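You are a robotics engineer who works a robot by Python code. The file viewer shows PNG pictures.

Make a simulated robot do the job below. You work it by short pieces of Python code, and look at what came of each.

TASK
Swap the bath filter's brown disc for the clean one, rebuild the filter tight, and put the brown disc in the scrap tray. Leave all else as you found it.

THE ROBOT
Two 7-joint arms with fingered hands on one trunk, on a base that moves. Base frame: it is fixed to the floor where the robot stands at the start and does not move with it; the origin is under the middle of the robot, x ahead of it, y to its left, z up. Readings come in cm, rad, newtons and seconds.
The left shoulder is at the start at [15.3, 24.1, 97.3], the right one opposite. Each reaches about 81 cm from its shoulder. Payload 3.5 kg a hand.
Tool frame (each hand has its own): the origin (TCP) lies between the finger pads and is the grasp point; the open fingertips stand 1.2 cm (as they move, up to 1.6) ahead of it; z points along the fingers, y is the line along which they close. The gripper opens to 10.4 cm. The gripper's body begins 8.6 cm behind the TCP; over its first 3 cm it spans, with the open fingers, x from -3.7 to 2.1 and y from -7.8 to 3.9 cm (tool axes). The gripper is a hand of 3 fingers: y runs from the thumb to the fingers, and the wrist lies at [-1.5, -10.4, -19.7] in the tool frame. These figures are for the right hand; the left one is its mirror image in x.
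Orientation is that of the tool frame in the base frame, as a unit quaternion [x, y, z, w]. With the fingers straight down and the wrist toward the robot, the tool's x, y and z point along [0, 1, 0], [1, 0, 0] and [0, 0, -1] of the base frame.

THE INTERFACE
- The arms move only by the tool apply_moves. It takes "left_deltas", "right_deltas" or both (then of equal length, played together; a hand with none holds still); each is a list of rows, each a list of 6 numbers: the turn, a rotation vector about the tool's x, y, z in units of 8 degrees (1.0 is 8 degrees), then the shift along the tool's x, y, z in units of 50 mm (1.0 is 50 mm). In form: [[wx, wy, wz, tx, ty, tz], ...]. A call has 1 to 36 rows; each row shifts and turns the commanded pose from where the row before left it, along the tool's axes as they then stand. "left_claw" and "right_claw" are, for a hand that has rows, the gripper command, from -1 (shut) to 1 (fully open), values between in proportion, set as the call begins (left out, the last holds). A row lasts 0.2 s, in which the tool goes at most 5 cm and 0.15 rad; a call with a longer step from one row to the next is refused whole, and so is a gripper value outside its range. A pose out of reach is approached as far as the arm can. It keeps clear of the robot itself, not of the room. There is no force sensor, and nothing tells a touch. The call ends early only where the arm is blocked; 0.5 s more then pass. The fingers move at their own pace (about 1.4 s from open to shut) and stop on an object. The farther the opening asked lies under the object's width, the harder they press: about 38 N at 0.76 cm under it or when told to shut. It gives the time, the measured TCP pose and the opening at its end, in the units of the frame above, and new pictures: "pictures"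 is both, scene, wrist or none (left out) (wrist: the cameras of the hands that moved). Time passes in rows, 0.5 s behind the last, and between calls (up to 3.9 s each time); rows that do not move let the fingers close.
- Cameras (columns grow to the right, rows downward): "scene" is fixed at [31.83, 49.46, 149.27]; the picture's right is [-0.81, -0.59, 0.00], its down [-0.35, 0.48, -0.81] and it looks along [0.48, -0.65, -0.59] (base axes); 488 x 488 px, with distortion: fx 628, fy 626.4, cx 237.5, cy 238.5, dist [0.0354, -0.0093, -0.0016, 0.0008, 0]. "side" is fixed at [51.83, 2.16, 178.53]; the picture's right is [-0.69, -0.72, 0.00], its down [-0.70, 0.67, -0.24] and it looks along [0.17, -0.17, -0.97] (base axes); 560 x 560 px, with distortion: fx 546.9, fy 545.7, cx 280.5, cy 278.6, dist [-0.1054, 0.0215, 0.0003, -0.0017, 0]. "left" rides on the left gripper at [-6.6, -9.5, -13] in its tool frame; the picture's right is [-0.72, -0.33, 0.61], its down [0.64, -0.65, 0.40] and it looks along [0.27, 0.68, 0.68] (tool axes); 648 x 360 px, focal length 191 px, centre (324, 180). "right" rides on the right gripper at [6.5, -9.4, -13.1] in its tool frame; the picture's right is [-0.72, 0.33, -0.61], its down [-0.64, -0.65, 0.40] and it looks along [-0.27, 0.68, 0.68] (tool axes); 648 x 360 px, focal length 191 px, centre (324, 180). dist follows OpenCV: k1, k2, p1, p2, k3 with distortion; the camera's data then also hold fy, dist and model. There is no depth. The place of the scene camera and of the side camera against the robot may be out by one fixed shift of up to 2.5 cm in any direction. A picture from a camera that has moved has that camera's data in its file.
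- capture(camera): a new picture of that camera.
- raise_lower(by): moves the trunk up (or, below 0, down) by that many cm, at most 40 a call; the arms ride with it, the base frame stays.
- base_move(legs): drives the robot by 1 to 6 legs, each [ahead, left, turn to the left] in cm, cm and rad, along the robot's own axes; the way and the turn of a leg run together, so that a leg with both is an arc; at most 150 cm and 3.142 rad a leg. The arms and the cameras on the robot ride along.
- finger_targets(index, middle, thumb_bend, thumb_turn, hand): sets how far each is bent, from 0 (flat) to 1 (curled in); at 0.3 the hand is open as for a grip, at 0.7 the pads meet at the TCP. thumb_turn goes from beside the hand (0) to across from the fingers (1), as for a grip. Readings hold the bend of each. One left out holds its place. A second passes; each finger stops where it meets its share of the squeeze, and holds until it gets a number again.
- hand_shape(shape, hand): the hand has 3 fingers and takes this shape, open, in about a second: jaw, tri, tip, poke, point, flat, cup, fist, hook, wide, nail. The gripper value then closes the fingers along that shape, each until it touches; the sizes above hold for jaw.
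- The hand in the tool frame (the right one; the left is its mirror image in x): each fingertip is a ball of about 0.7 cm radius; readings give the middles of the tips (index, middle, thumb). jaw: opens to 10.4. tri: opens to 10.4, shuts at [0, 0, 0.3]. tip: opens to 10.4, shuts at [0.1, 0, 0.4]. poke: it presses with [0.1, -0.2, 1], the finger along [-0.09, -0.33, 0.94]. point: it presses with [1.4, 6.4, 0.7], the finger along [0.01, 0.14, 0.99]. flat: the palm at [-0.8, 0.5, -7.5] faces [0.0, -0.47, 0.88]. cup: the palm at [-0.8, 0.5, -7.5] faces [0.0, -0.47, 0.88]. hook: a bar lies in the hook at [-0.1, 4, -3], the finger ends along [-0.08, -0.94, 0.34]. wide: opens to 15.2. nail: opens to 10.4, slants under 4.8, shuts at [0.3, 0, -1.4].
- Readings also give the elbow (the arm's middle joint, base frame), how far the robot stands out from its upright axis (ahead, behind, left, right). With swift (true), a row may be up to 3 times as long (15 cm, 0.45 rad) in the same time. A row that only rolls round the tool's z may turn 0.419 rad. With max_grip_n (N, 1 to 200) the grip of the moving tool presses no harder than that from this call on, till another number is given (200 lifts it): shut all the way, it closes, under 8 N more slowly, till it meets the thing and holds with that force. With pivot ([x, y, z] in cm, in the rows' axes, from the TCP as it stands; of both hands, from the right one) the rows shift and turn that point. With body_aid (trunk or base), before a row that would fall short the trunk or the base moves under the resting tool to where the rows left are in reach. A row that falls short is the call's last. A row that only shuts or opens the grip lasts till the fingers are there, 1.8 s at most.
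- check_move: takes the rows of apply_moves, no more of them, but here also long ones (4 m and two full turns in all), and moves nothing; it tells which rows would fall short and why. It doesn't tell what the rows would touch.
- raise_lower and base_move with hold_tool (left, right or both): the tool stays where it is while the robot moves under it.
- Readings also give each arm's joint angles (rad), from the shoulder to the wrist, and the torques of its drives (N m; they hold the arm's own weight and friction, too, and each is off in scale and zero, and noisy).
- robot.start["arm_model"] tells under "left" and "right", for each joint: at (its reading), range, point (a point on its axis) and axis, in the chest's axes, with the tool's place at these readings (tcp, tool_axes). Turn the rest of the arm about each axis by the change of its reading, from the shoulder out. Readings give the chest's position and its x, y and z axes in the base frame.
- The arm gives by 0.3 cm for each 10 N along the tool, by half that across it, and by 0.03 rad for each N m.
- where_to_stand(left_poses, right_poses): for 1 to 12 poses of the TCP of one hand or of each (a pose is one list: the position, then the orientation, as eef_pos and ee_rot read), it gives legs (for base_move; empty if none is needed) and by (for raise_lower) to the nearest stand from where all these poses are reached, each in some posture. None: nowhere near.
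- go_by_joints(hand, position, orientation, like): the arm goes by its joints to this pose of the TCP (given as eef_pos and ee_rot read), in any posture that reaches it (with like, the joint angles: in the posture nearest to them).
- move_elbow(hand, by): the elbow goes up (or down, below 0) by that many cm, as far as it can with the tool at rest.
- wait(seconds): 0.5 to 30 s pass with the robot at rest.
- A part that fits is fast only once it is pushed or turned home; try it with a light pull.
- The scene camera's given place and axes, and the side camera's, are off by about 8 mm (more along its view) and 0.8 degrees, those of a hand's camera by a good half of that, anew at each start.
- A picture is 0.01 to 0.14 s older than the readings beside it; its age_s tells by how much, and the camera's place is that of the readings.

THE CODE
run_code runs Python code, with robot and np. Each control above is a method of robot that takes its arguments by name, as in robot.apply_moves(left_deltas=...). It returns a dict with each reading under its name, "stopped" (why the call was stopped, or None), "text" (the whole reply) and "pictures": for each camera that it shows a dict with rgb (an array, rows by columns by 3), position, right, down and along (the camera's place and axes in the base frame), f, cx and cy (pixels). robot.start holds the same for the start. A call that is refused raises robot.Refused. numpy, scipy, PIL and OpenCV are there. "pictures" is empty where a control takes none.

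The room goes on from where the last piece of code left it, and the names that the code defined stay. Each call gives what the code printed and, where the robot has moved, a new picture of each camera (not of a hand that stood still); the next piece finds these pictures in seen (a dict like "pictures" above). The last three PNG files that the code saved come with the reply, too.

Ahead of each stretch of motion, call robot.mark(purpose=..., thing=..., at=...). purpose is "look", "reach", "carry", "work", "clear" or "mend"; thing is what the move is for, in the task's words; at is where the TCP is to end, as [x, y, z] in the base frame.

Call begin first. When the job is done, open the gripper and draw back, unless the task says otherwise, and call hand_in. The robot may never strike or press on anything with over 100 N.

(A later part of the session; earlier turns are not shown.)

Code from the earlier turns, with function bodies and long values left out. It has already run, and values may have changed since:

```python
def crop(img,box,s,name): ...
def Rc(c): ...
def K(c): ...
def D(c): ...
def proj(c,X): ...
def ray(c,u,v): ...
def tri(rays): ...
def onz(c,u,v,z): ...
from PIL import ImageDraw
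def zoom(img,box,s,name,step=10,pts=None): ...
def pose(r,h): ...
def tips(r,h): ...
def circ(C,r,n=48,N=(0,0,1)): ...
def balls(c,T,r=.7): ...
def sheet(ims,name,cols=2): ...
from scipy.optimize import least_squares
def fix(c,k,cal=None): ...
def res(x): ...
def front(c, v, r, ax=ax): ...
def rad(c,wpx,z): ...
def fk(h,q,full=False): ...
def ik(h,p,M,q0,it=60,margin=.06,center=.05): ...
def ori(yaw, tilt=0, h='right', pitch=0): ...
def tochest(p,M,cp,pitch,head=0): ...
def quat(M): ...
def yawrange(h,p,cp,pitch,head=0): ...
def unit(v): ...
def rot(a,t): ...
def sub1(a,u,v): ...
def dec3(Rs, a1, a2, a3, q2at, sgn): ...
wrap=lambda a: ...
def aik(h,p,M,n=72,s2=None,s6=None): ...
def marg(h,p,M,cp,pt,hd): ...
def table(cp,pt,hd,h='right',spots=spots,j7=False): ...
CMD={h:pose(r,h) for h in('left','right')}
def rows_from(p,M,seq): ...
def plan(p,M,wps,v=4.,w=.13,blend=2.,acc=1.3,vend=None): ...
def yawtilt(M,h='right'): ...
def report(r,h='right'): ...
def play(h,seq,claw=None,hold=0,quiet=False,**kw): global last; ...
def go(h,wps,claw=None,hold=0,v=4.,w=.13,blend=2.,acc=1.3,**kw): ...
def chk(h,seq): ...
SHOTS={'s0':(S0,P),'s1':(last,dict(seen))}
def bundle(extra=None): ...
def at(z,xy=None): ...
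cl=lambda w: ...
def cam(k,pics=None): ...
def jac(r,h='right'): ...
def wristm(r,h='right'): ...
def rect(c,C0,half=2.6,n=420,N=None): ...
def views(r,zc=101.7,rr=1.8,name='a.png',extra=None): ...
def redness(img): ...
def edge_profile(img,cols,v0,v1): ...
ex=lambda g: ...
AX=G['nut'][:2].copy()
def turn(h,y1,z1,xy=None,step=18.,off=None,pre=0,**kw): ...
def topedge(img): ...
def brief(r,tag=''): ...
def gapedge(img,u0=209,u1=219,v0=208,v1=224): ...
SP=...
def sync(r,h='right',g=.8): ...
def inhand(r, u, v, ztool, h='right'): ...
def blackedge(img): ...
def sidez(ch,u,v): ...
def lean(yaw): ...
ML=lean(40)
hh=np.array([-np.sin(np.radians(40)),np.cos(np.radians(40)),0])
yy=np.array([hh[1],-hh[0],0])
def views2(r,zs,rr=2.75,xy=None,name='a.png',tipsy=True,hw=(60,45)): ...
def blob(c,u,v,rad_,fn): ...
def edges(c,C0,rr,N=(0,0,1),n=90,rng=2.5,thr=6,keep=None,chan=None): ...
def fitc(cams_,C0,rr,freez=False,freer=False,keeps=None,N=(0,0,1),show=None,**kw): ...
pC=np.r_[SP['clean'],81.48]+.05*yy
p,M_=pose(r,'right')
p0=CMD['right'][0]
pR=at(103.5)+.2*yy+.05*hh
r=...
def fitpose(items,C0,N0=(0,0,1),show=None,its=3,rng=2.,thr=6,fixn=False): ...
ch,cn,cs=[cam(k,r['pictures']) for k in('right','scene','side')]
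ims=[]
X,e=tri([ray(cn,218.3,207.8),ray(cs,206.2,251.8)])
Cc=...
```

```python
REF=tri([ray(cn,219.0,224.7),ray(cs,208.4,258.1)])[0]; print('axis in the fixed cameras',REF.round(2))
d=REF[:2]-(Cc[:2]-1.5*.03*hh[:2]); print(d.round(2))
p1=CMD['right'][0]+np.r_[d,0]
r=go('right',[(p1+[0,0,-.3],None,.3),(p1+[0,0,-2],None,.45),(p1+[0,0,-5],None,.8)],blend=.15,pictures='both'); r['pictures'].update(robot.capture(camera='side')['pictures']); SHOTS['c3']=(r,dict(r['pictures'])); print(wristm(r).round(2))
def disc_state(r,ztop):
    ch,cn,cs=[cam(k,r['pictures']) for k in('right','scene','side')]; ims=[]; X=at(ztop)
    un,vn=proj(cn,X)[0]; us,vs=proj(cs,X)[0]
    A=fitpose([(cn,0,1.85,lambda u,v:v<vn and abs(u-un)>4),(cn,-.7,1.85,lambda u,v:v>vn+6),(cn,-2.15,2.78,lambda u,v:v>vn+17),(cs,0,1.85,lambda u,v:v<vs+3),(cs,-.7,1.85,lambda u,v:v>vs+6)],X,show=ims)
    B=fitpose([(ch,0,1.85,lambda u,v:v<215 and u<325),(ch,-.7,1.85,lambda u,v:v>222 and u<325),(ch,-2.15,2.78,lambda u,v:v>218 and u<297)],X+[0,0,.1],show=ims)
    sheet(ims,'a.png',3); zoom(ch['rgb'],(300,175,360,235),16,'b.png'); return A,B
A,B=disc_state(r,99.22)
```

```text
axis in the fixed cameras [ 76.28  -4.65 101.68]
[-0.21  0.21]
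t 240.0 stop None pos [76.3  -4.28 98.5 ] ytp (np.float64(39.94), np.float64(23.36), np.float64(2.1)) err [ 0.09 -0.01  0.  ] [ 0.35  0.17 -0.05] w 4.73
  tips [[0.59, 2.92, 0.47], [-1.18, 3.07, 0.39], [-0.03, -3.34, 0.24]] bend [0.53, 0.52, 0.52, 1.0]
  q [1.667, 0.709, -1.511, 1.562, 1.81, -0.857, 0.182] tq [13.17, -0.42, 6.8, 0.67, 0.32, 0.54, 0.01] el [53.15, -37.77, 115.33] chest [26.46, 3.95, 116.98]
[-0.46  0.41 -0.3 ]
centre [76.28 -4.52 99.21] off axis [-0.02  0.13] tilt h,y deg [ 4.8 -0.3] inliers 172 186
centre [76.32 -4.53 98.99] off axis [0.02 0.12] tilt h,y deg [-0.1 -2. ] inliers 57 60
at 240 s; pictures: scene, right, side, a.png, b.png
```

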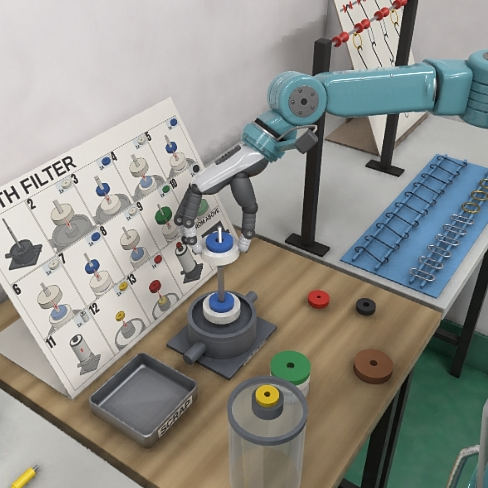

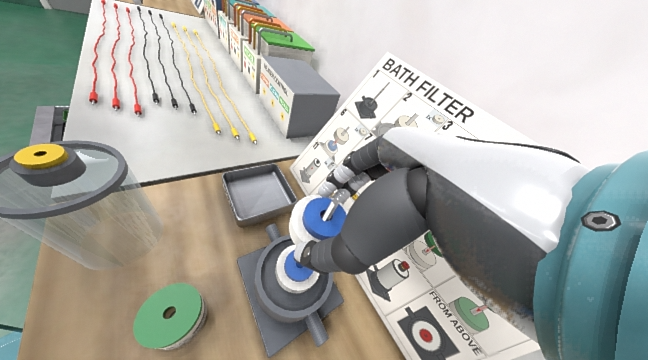

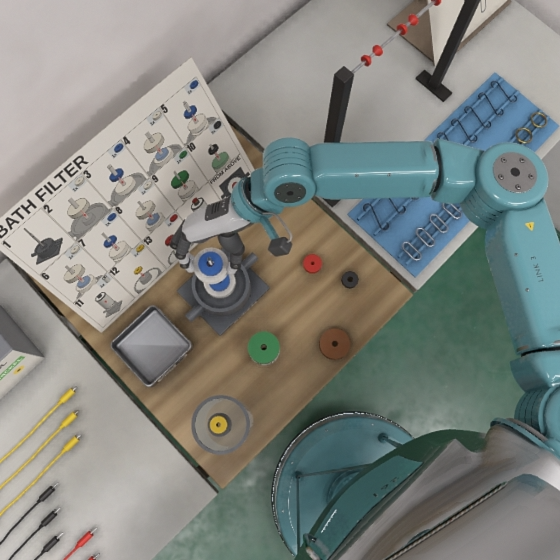

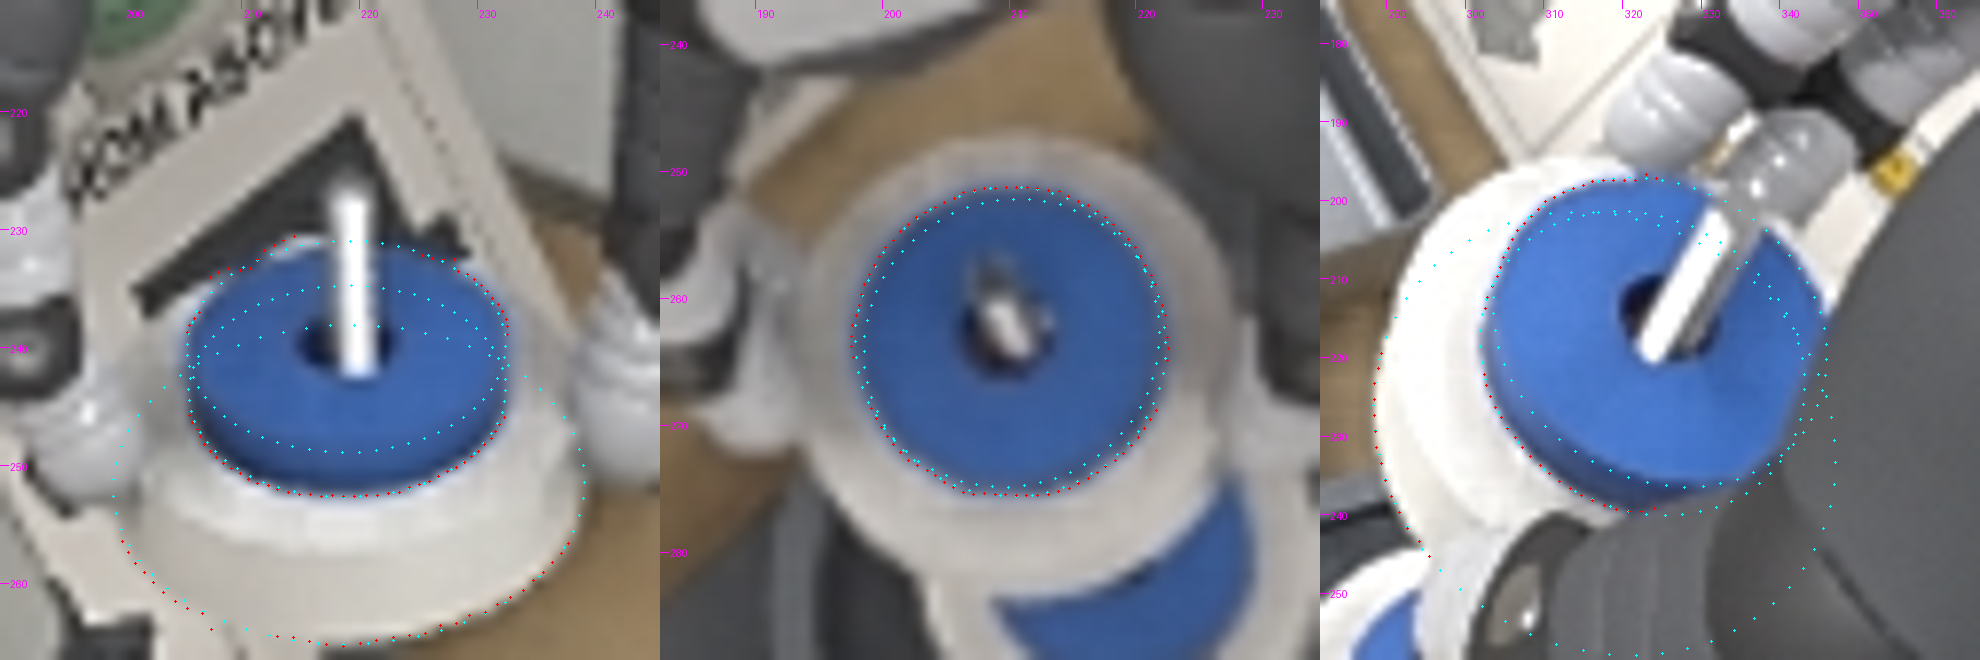

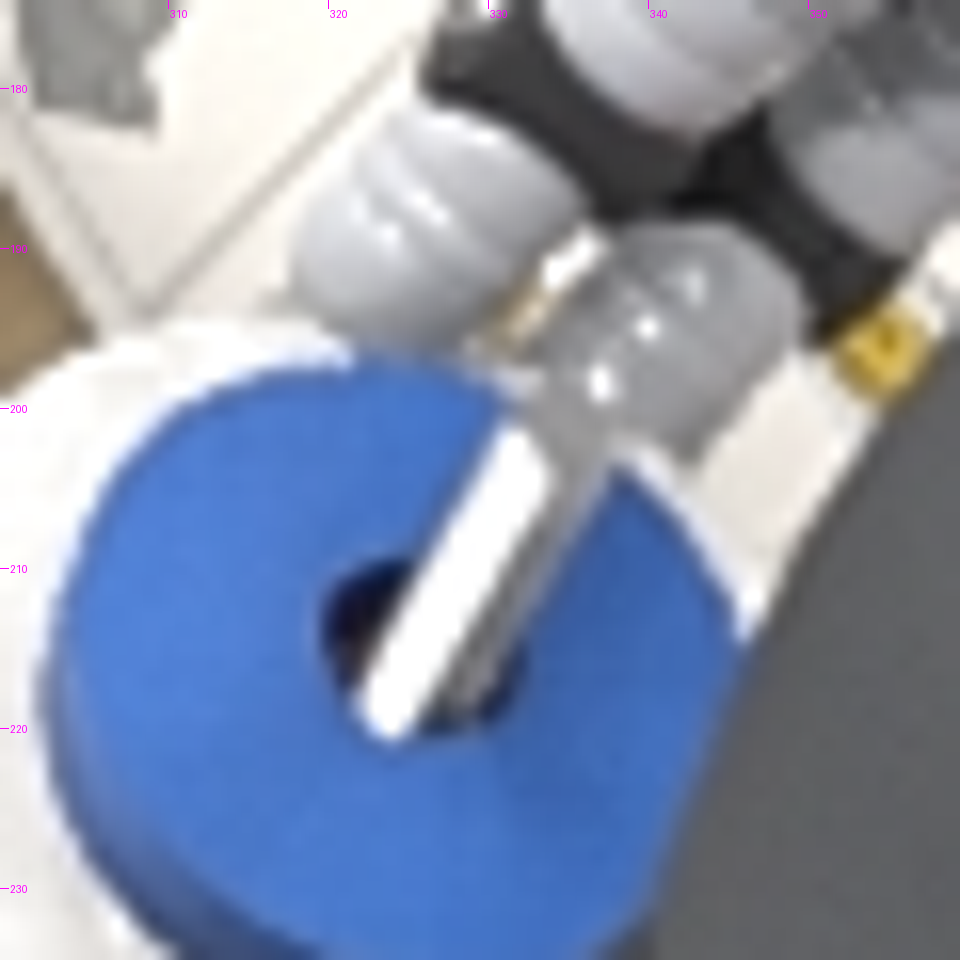

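```python
p1=CMD['right'][0]+[-.035,-.08,0]
r=go('right',[(p1+[0,0,-.2],None,.25),(p1+[0,0,-1.25],None,.3)],blend=.1,pictures='both'); r['pictures'].update(robot.capture(camera='side')['pictures']); print(wristm(r).round(2))
A,B=disc_state(r,97.95)
```

```text
t 241.3 stop None pos [76.32 -4.41 97.28] ytp (np.float64(39.86), np.float64(23.31), np.float64(1.98)) err [ 0.15 -0.06  0.03] [ 0.23  0.22 -0.13] w 4.73
  tips [[0.59, 2.92, 0.47], [-1.18, 3.07, 0.39], [-0.03, -3.34, 0.24]] bend [0.53, 0.52, 0.52, 1.0]
  q [1.642, 0.712, -1.513, 1.562, 1.799, -0.838, 0.171] tq [13.27, -0.47, 6.46, 0.76, 0.19, 0.65, 0.07] el [53.1, -37.52, 114.29] chest [26.46, 3.95, 116.98]
[-0.61  0.28 -0.12]
centre [76.25 -4.63 97.99] off axis [-0.05  0.02] tilt h,y deg [4.  0.3] inliers 176 184
centre [76.4  -4.5  97.71] off axis [0.1  0.15] tilt h,y deg [-0.2 -2.1] inliers 54 59
at 241 s; pictures: scene, right, side, a.png, b.png
```

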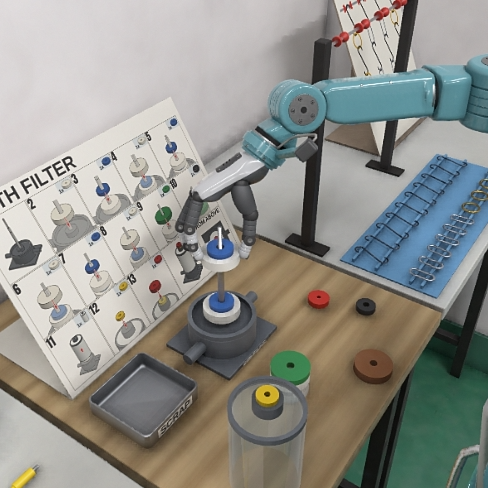

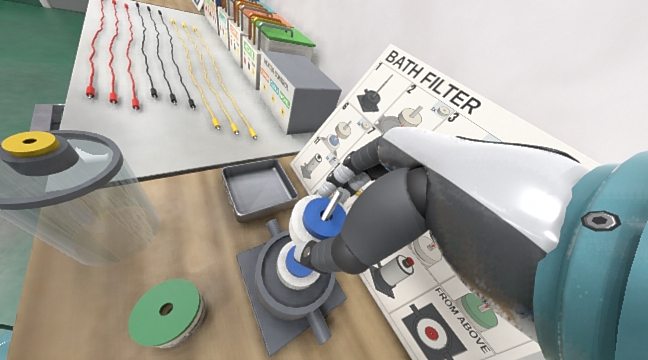

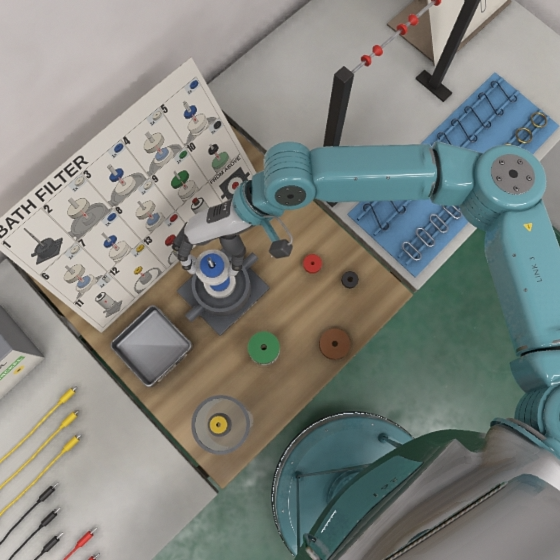

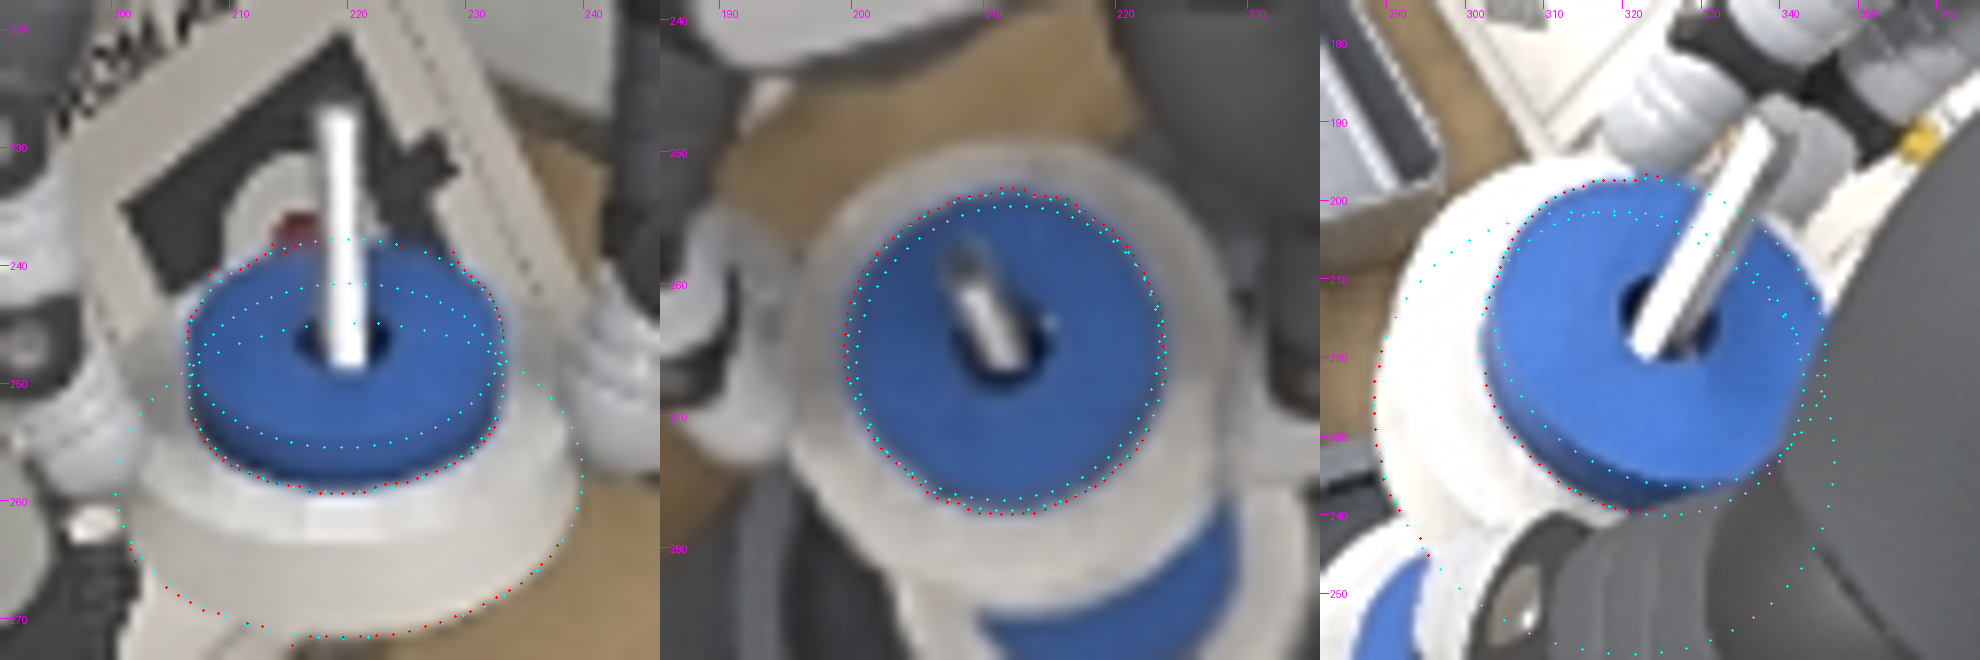

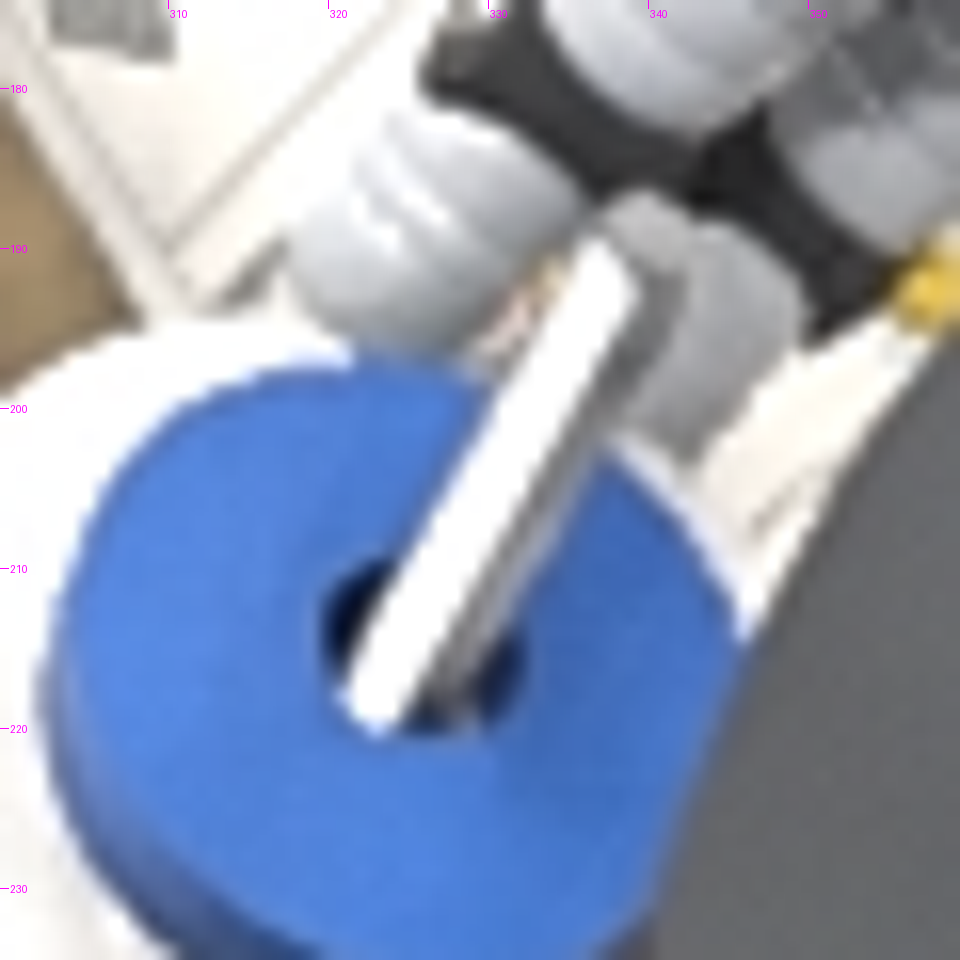

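```python
p1=CMD['right'][0]
r=go('right',[(p1+[0,0,-2.2],None,.5),(p1+[0,0,-7],None,1.),(p1+[0,0,-7.9],None,.45)],blend=.3,pictures='both'); r['pictures'].update(robot.capture(camera='side')['pictures']); print(wristm(r).round(2)); SHOTS['c4']=(r,dict(r['pictures']))
ims=[zoom(SHOTS['q0'][1]['scene']['rgb'],(180,245,260,335),9,None),zoom(r['pictures']['scene']['rgb'],(180,245,260,335),9,None)]
sheet(ims,'a.png')
```

```text
t 244.1 stop None pos [76.26 -4.44 89.34] ytp (np.float64(39.94), np.float64(23.36), np.float64(2.1)) err [ 0.09 -0.09 -0.01] [ 0.35  0.17 -0.05] w 4.73
  tips [[0.59, 2.92, 0.47], [-1.18, 3.07, 0.39], [-0.03, -3.34, 0.24]] bend [0.53, 0.52, 0.52, 1.0]
  q [1.494, 0.686, -1.55, 1.503, 1.759, -0.712, 0.075] tq [12.35, -0.03, 5.91, 1.19, 0.08, 0.48, -0.03] el [53.15, -36.87, 110.7] chest [26.46, 4.01, 116.94]
[-0.47  0.14 -0.14]
at 244 s; pictures: scene, right, side, a.png
```

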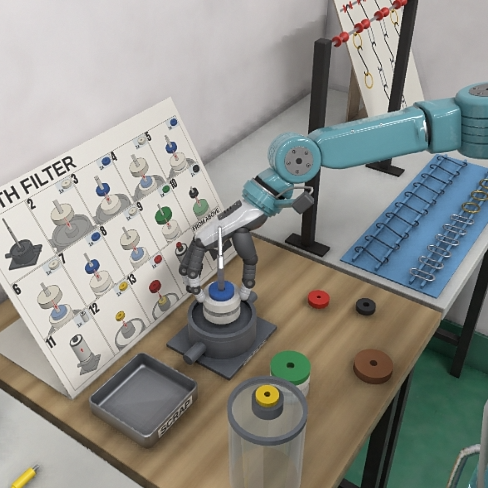

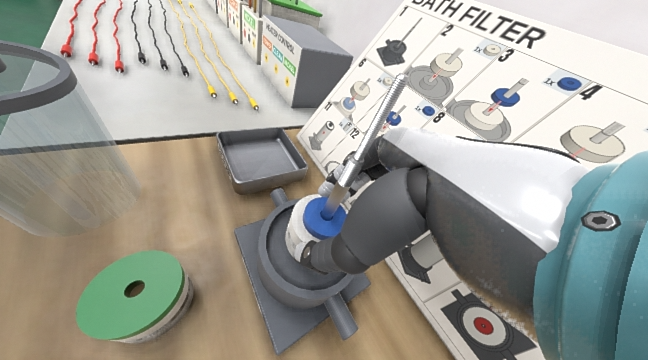

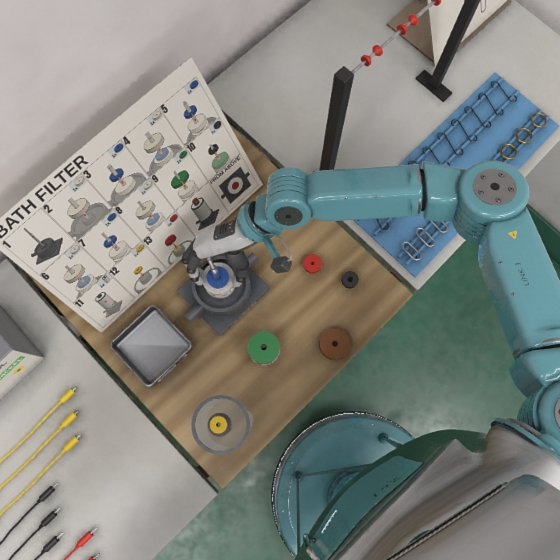

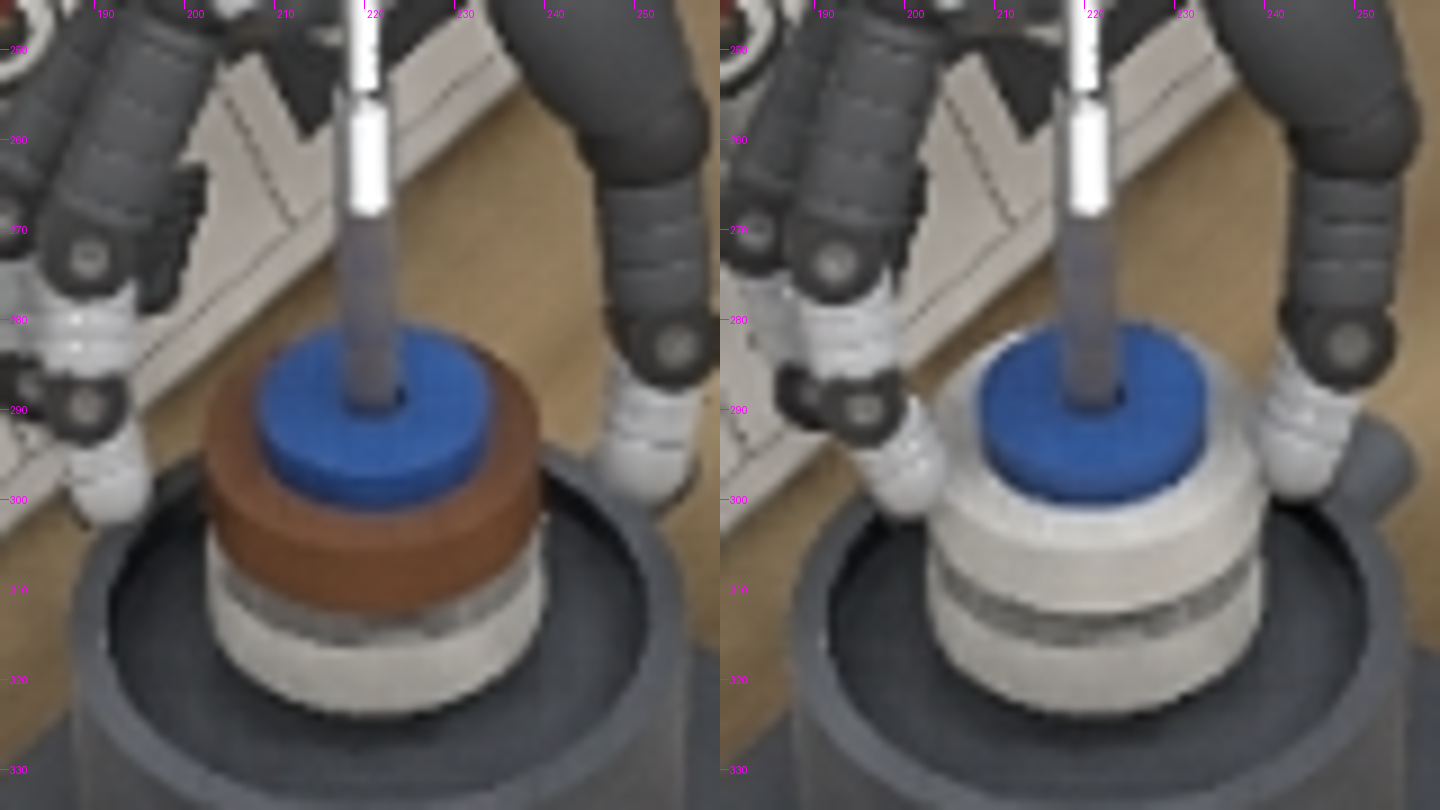

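```python
ims=[]; X0=np.array([62.76,-2.47])
for n,k in [('c4','right'),('n5','right'),('n8','right'),('c0','right'),('c4','side')]:
    c=cam(k,SHOTS[n][1]); uv=np.vstack([proj(c,circ(np.r_[X0,z],2.78,50)) for z in(80.15,81.6,82.3,83.75,84.7)]); lo=uv.min(0)-5; hi=uv.max(0)+5; sc=600/max(hi-lo)
    ims.append(zoom(c['rgb'],(int(lo[0]),int(lo[1]),int(hi[0]),int(hi[1])),sc,None,pts=uv))
sheet(ims,'a.png',3)
for n in('n5','n8','c0','c4'):
    c=cam('right',SHOTS[n][1]); out=[]
    d=unit(np.r_[c['position'][:2]-X0,0]); vtop=proj(c,np.r_[X0,84.7])[0]
    for z in(84.7,83.75,82.3,80.15):
        ce=proj(c,np.r_[X0,z])[0]; fr=proj(c,np.r_[X0,z]+2.78*d)[0]-ce; fr/=np.linalg.norm(fr)
        keep=(lambda u,v,ce=ce,fr=fr:(np.array([u,v])-ce)@fr>1) if z<84 else None
        out.append(fitc([c],np.r_[X0,z],2.78,keeps=[keep],rng=2,thr=4))
    print(n,'view from',d.round(2),[( (o[0][:2]-out[0][0][:2]).round(2).tolist(),o[2]) for o in out],out[0][0])
```

```text
n5 view from [-0.84 -0.54  0.  ] [([0.0, 0.0], 48), ([0.0, 0.03], 33), ([0.01, 0.06], 34), ([0.02, 0.08], 35)] [62.842 -2.576 84.7  ]
n8 view from [-0.5  -0.87  0.  ] [([0.0, 0.0], 83), ([0.02, 0.03], 37), ([0.02, 0.03], 34), ([-0.0, 0.13], 38)] [62.823 -2.442 84.7  ]
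c0 view from [-0.45 -0.89  0.  ] [([0.0, 0.0], 42), ([0.08, 0.02], 34), ([0.08, 0.07], 41), ([0.1, 0.16], 21)] [62.675 -2.624 84.7  ]
c4 view from [ 0.61 -0.79  0.  ] [([0.0, 0.0], 80), ([-0.08, -0.01], 18), ([-0.23, -0.17], 10), ([-0.32, 0.1], 10)] [63.002 -2.367 84.7  ]
at 244 s; pictures: a.png
```

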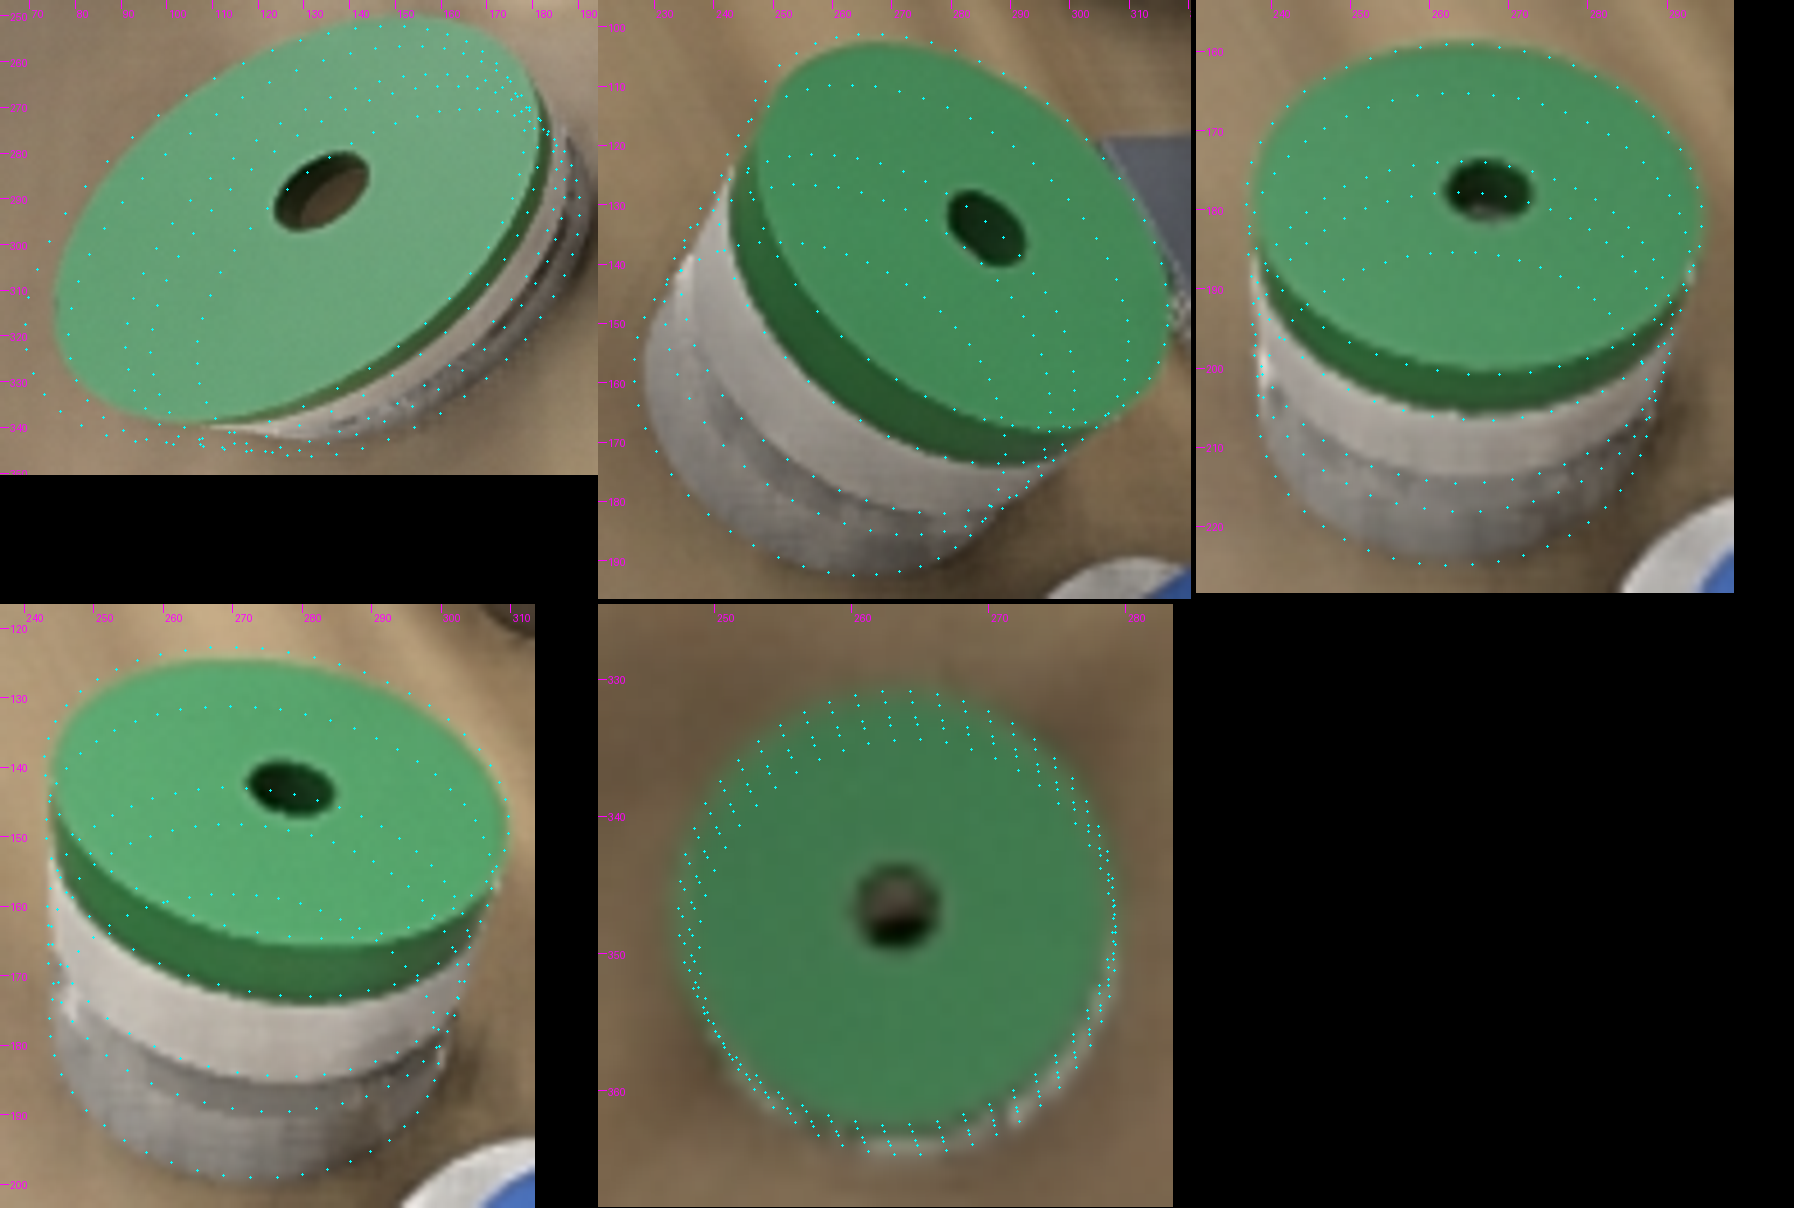

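```python
robot.mark(purpose='clear',thing='clean disc',at=list(at(104.6)))
r=play('right',[],claw=cl(7.0),hold=1,pictures='both',quiet=True); SHOTS['c5']=(r,dict(r['pictures'])); report(r); sync(r,g=.4)
SP['pile']=np.array([62.78,-2.44]); pP=np.r_[SP['pile'],81.5]+.12*yy
robot.mark(purpose='reach',thing='upper pack, by its bottom white disc',at=list(pP))
p0=CMD['right'][0]
r=go('right',[(np.r_[p0[:2],105.2],ML,3.2),(np.r_[pP[:2],104.8],ML,3.4),(np.r_[pP[:2],85],ML,3.4),(pP,ML,1.1)],blend=3,pictures='both'); r['pictures'].update(robot.capture(camera='side')['pictures']); SHOTS['p6']=(r,dict(r['pictures']))
ch,cn,cs=[cam(k,r['pictures']) for k in('right','scene','side')]; ims=[]
p,M_=pose(r,'right'); X=fitc([ch],np.r_[SP['pile'],84.7],.53,show=ims,rng=2.5); print(X,'rel h,y',(X[0]-p)@hh,(X[0]-p)@yy); print(tips(r,'right').round(2))
views2(r,[80.15,81.6,84.7],xy=SP['pile'],name='a.png')
sheet([zoom(SHOTS['q0'][1]['scene']['rgb'],(190,255,250,335),9,None),zoom(r['pictures']['scene']['rgb'],(190,255,250,335),9,None)],'b.png')
```

```text
t 245.5 stop None pos [76.26 -4.49 89.42] ytp (np.float64(39.81), np.float64(23.33), np.float64(1.97)) err [ 0.09 -0.14  0.07] [ 0.24  0.24 -0.17] w 7.0
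  tips [[0.52, 4.22, 0.36], [-1.11, 4.26, 0.41], [-0.03, -4.34, 0.23]] bend [0.43, 0.43, 0.43, 0.99]
  q [1.494, 0.686, -1.55, 1.503, 1.758, -0.712, 0.077] tq [13.69, 0.11, 6.26, 1.45, 0.23, 0.54, 0.05] el [53.12, -36.99, 110.9] chest [26.47, 4.01, 116.94]
t 249.8 stop None pos [62.88 -2.32 81.48] ytp (np.float64(39.96), np.float64(23.31), np.float64(2.0)) err [ 0.01  0.04 -0.02] [ 0.25  0.21 -0.03] w 7.03
  tips [[0.52, 4.22, 0.36], [-1.11, 4.26, 0.41], [-0.03, -4.34, 0.23]] bend [0.43, 0.43, 0.43, 0.99]
  q [1.347, 0.827, -1.744, 1.97, 1.037, -0.494, 0.738] tq [9.37, 1.71, 5.38, 2.78, -0.1, 0.51, 0.1] el [49.1, -40.5, 108.28] chest [26.59, 3.98, 117.17]
(array([62.73 , -2.516, 84.7  ]), 0.53, 73, 82) rel h,y -0.05372656939833528 -0.24089303796641287
[[65.72  0.87 81.5 ]
 [66.72 -0.22 80.81]
 [59.52 -5.05 81.11]]
at 250 s; pictures: scene, right, side, a.png, b.png
```

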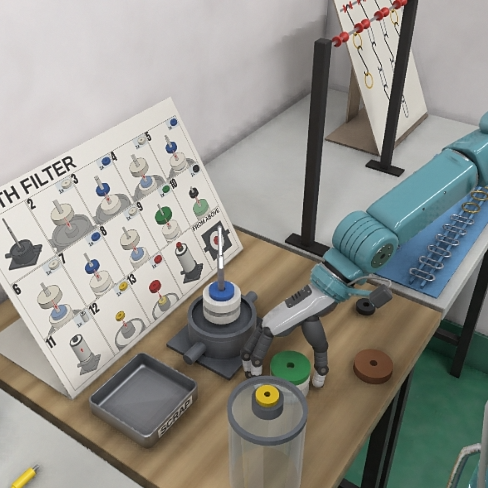

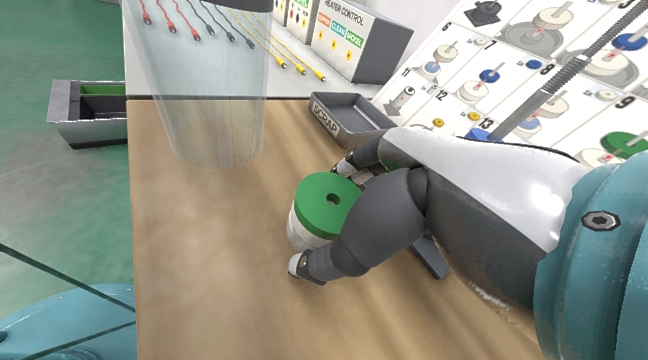

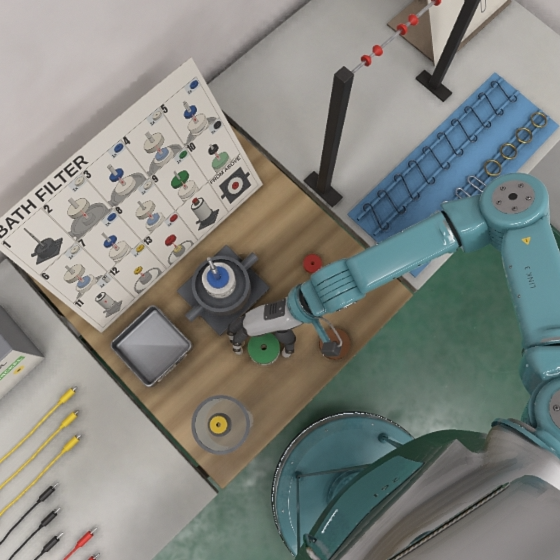

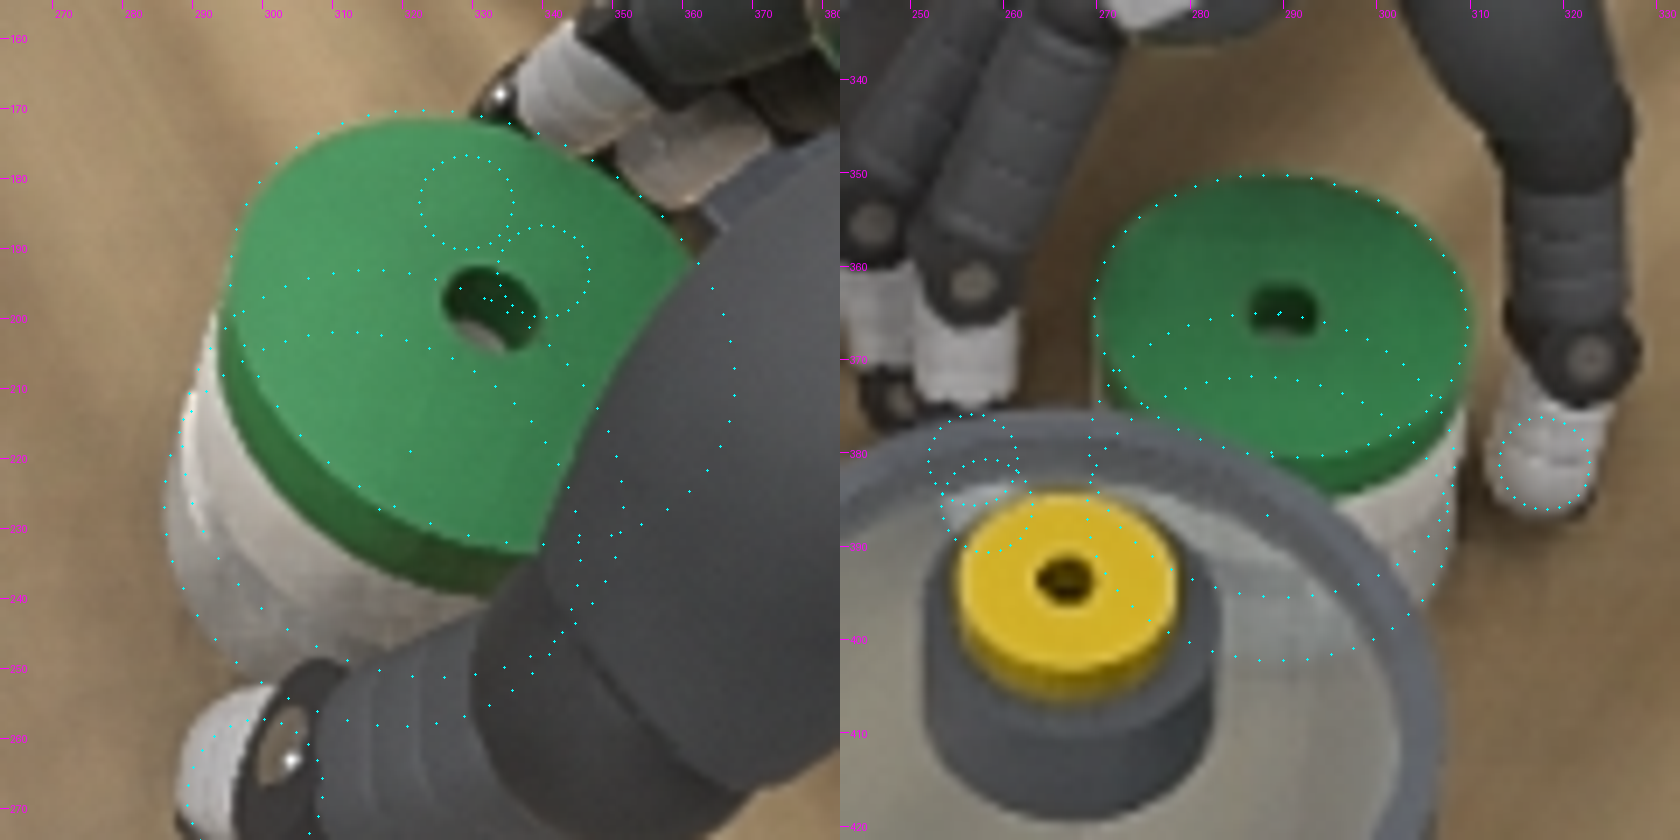

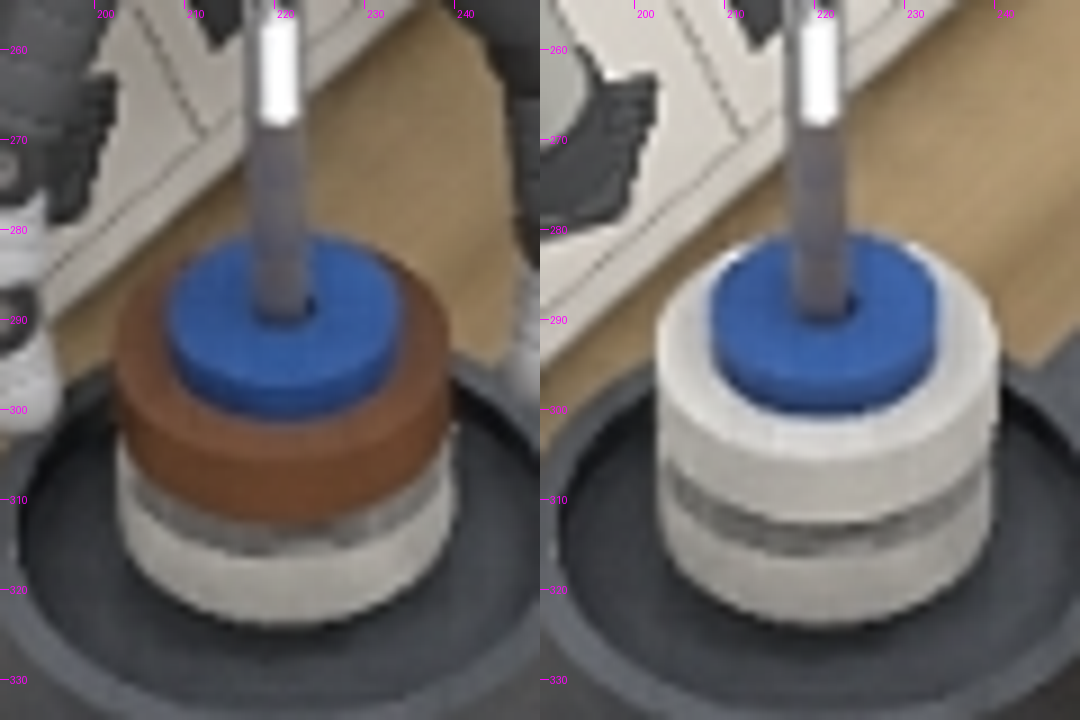

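```python
robot.mark(purpose='carry',thing='upper pack back onto the rod',at=list(at(91.5)))
r=play('right',[],claw=-1,hold=1,max_grip_n=7.5,pictures='both'); SHOTS['p7']=(r,dict(r['pictures']))
if r['right_width']>5.3: r=play('right',[],hold=3,pictures='both')
assert 4.3<r['right_width']<5.3
p0=CMD['right'][0]; pR=at(103.5)+.12*yy+.05*hh
r=go('right',[(p0+[0,0,2],ML,.7),(np.r_[p0[:2],105],ML,2.6),(pR+[0,0,1.8],ML,2.4),(pR,ML,.8)],blend=3,acc=.6,max_grip_n=10,pictures='both'); r['pictures'].update(robot.capture(camera='side')['pictures']); SHOTS['p8']=(r,dict(r['pictures']))
views2(r,[102.15,103.6,106.7],name='a.png',tipsy=False)
zoom(r['pictures']['side']['rgb'],(170,210,240,280),12,'b.png')
```

```text
t 251.5 stop None pos [62.88 -2.39 81.56] ytp (np.float64(39.95), np.float64(23.11), np.float64(2.1)) err [ 0.01 -0.03  0.06] [ 0.16  0.01 -0.05] w 4.9
  tips [[0.56, 2.98, 0.35], [-1.06, 3.07, 0.34], [0.02, -3.37, 0.24]] bend [0.52, 0.51, 0.51, 1.0]
  q [1.347, 0.829, -1.742, 1.974, 1.033, -0.494, 0.742] tq [9.11, 1.24, 5.02, 2.31, -0.08, 0.41, 0.11] el [49.08, -40.45, 108.08] chest [26.57, 3.98, 117.17]
t 256.3 stop None pos [ 76.31  -4.69 103.42] ytp (np.float64(39.81), np.float64(23.33), np.float64(1.97)) err [-0.04 -0.15 -0.08] [ 0.24  0.24 -0.17] w 4.79
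  tips [[0.56, 2.98, 0.35], [-1.06, 3.07, 0.34], [0.01, -3.36, 0.28]] bend [0.52, 0.52, 0.51, 1.0]
  q [1.745, 0.707, -1.477, 1.545, 1.861, -0.942, 0.197] tq [13.71, 0.23, 6.74, 0.74, 0.21, 0.73, 0.09] el [53.17, -37.47, 117.61] chest [26.58, 3.98, 117.22]
at 256 s; pictures: scene, right, side, a.png, b.png
```

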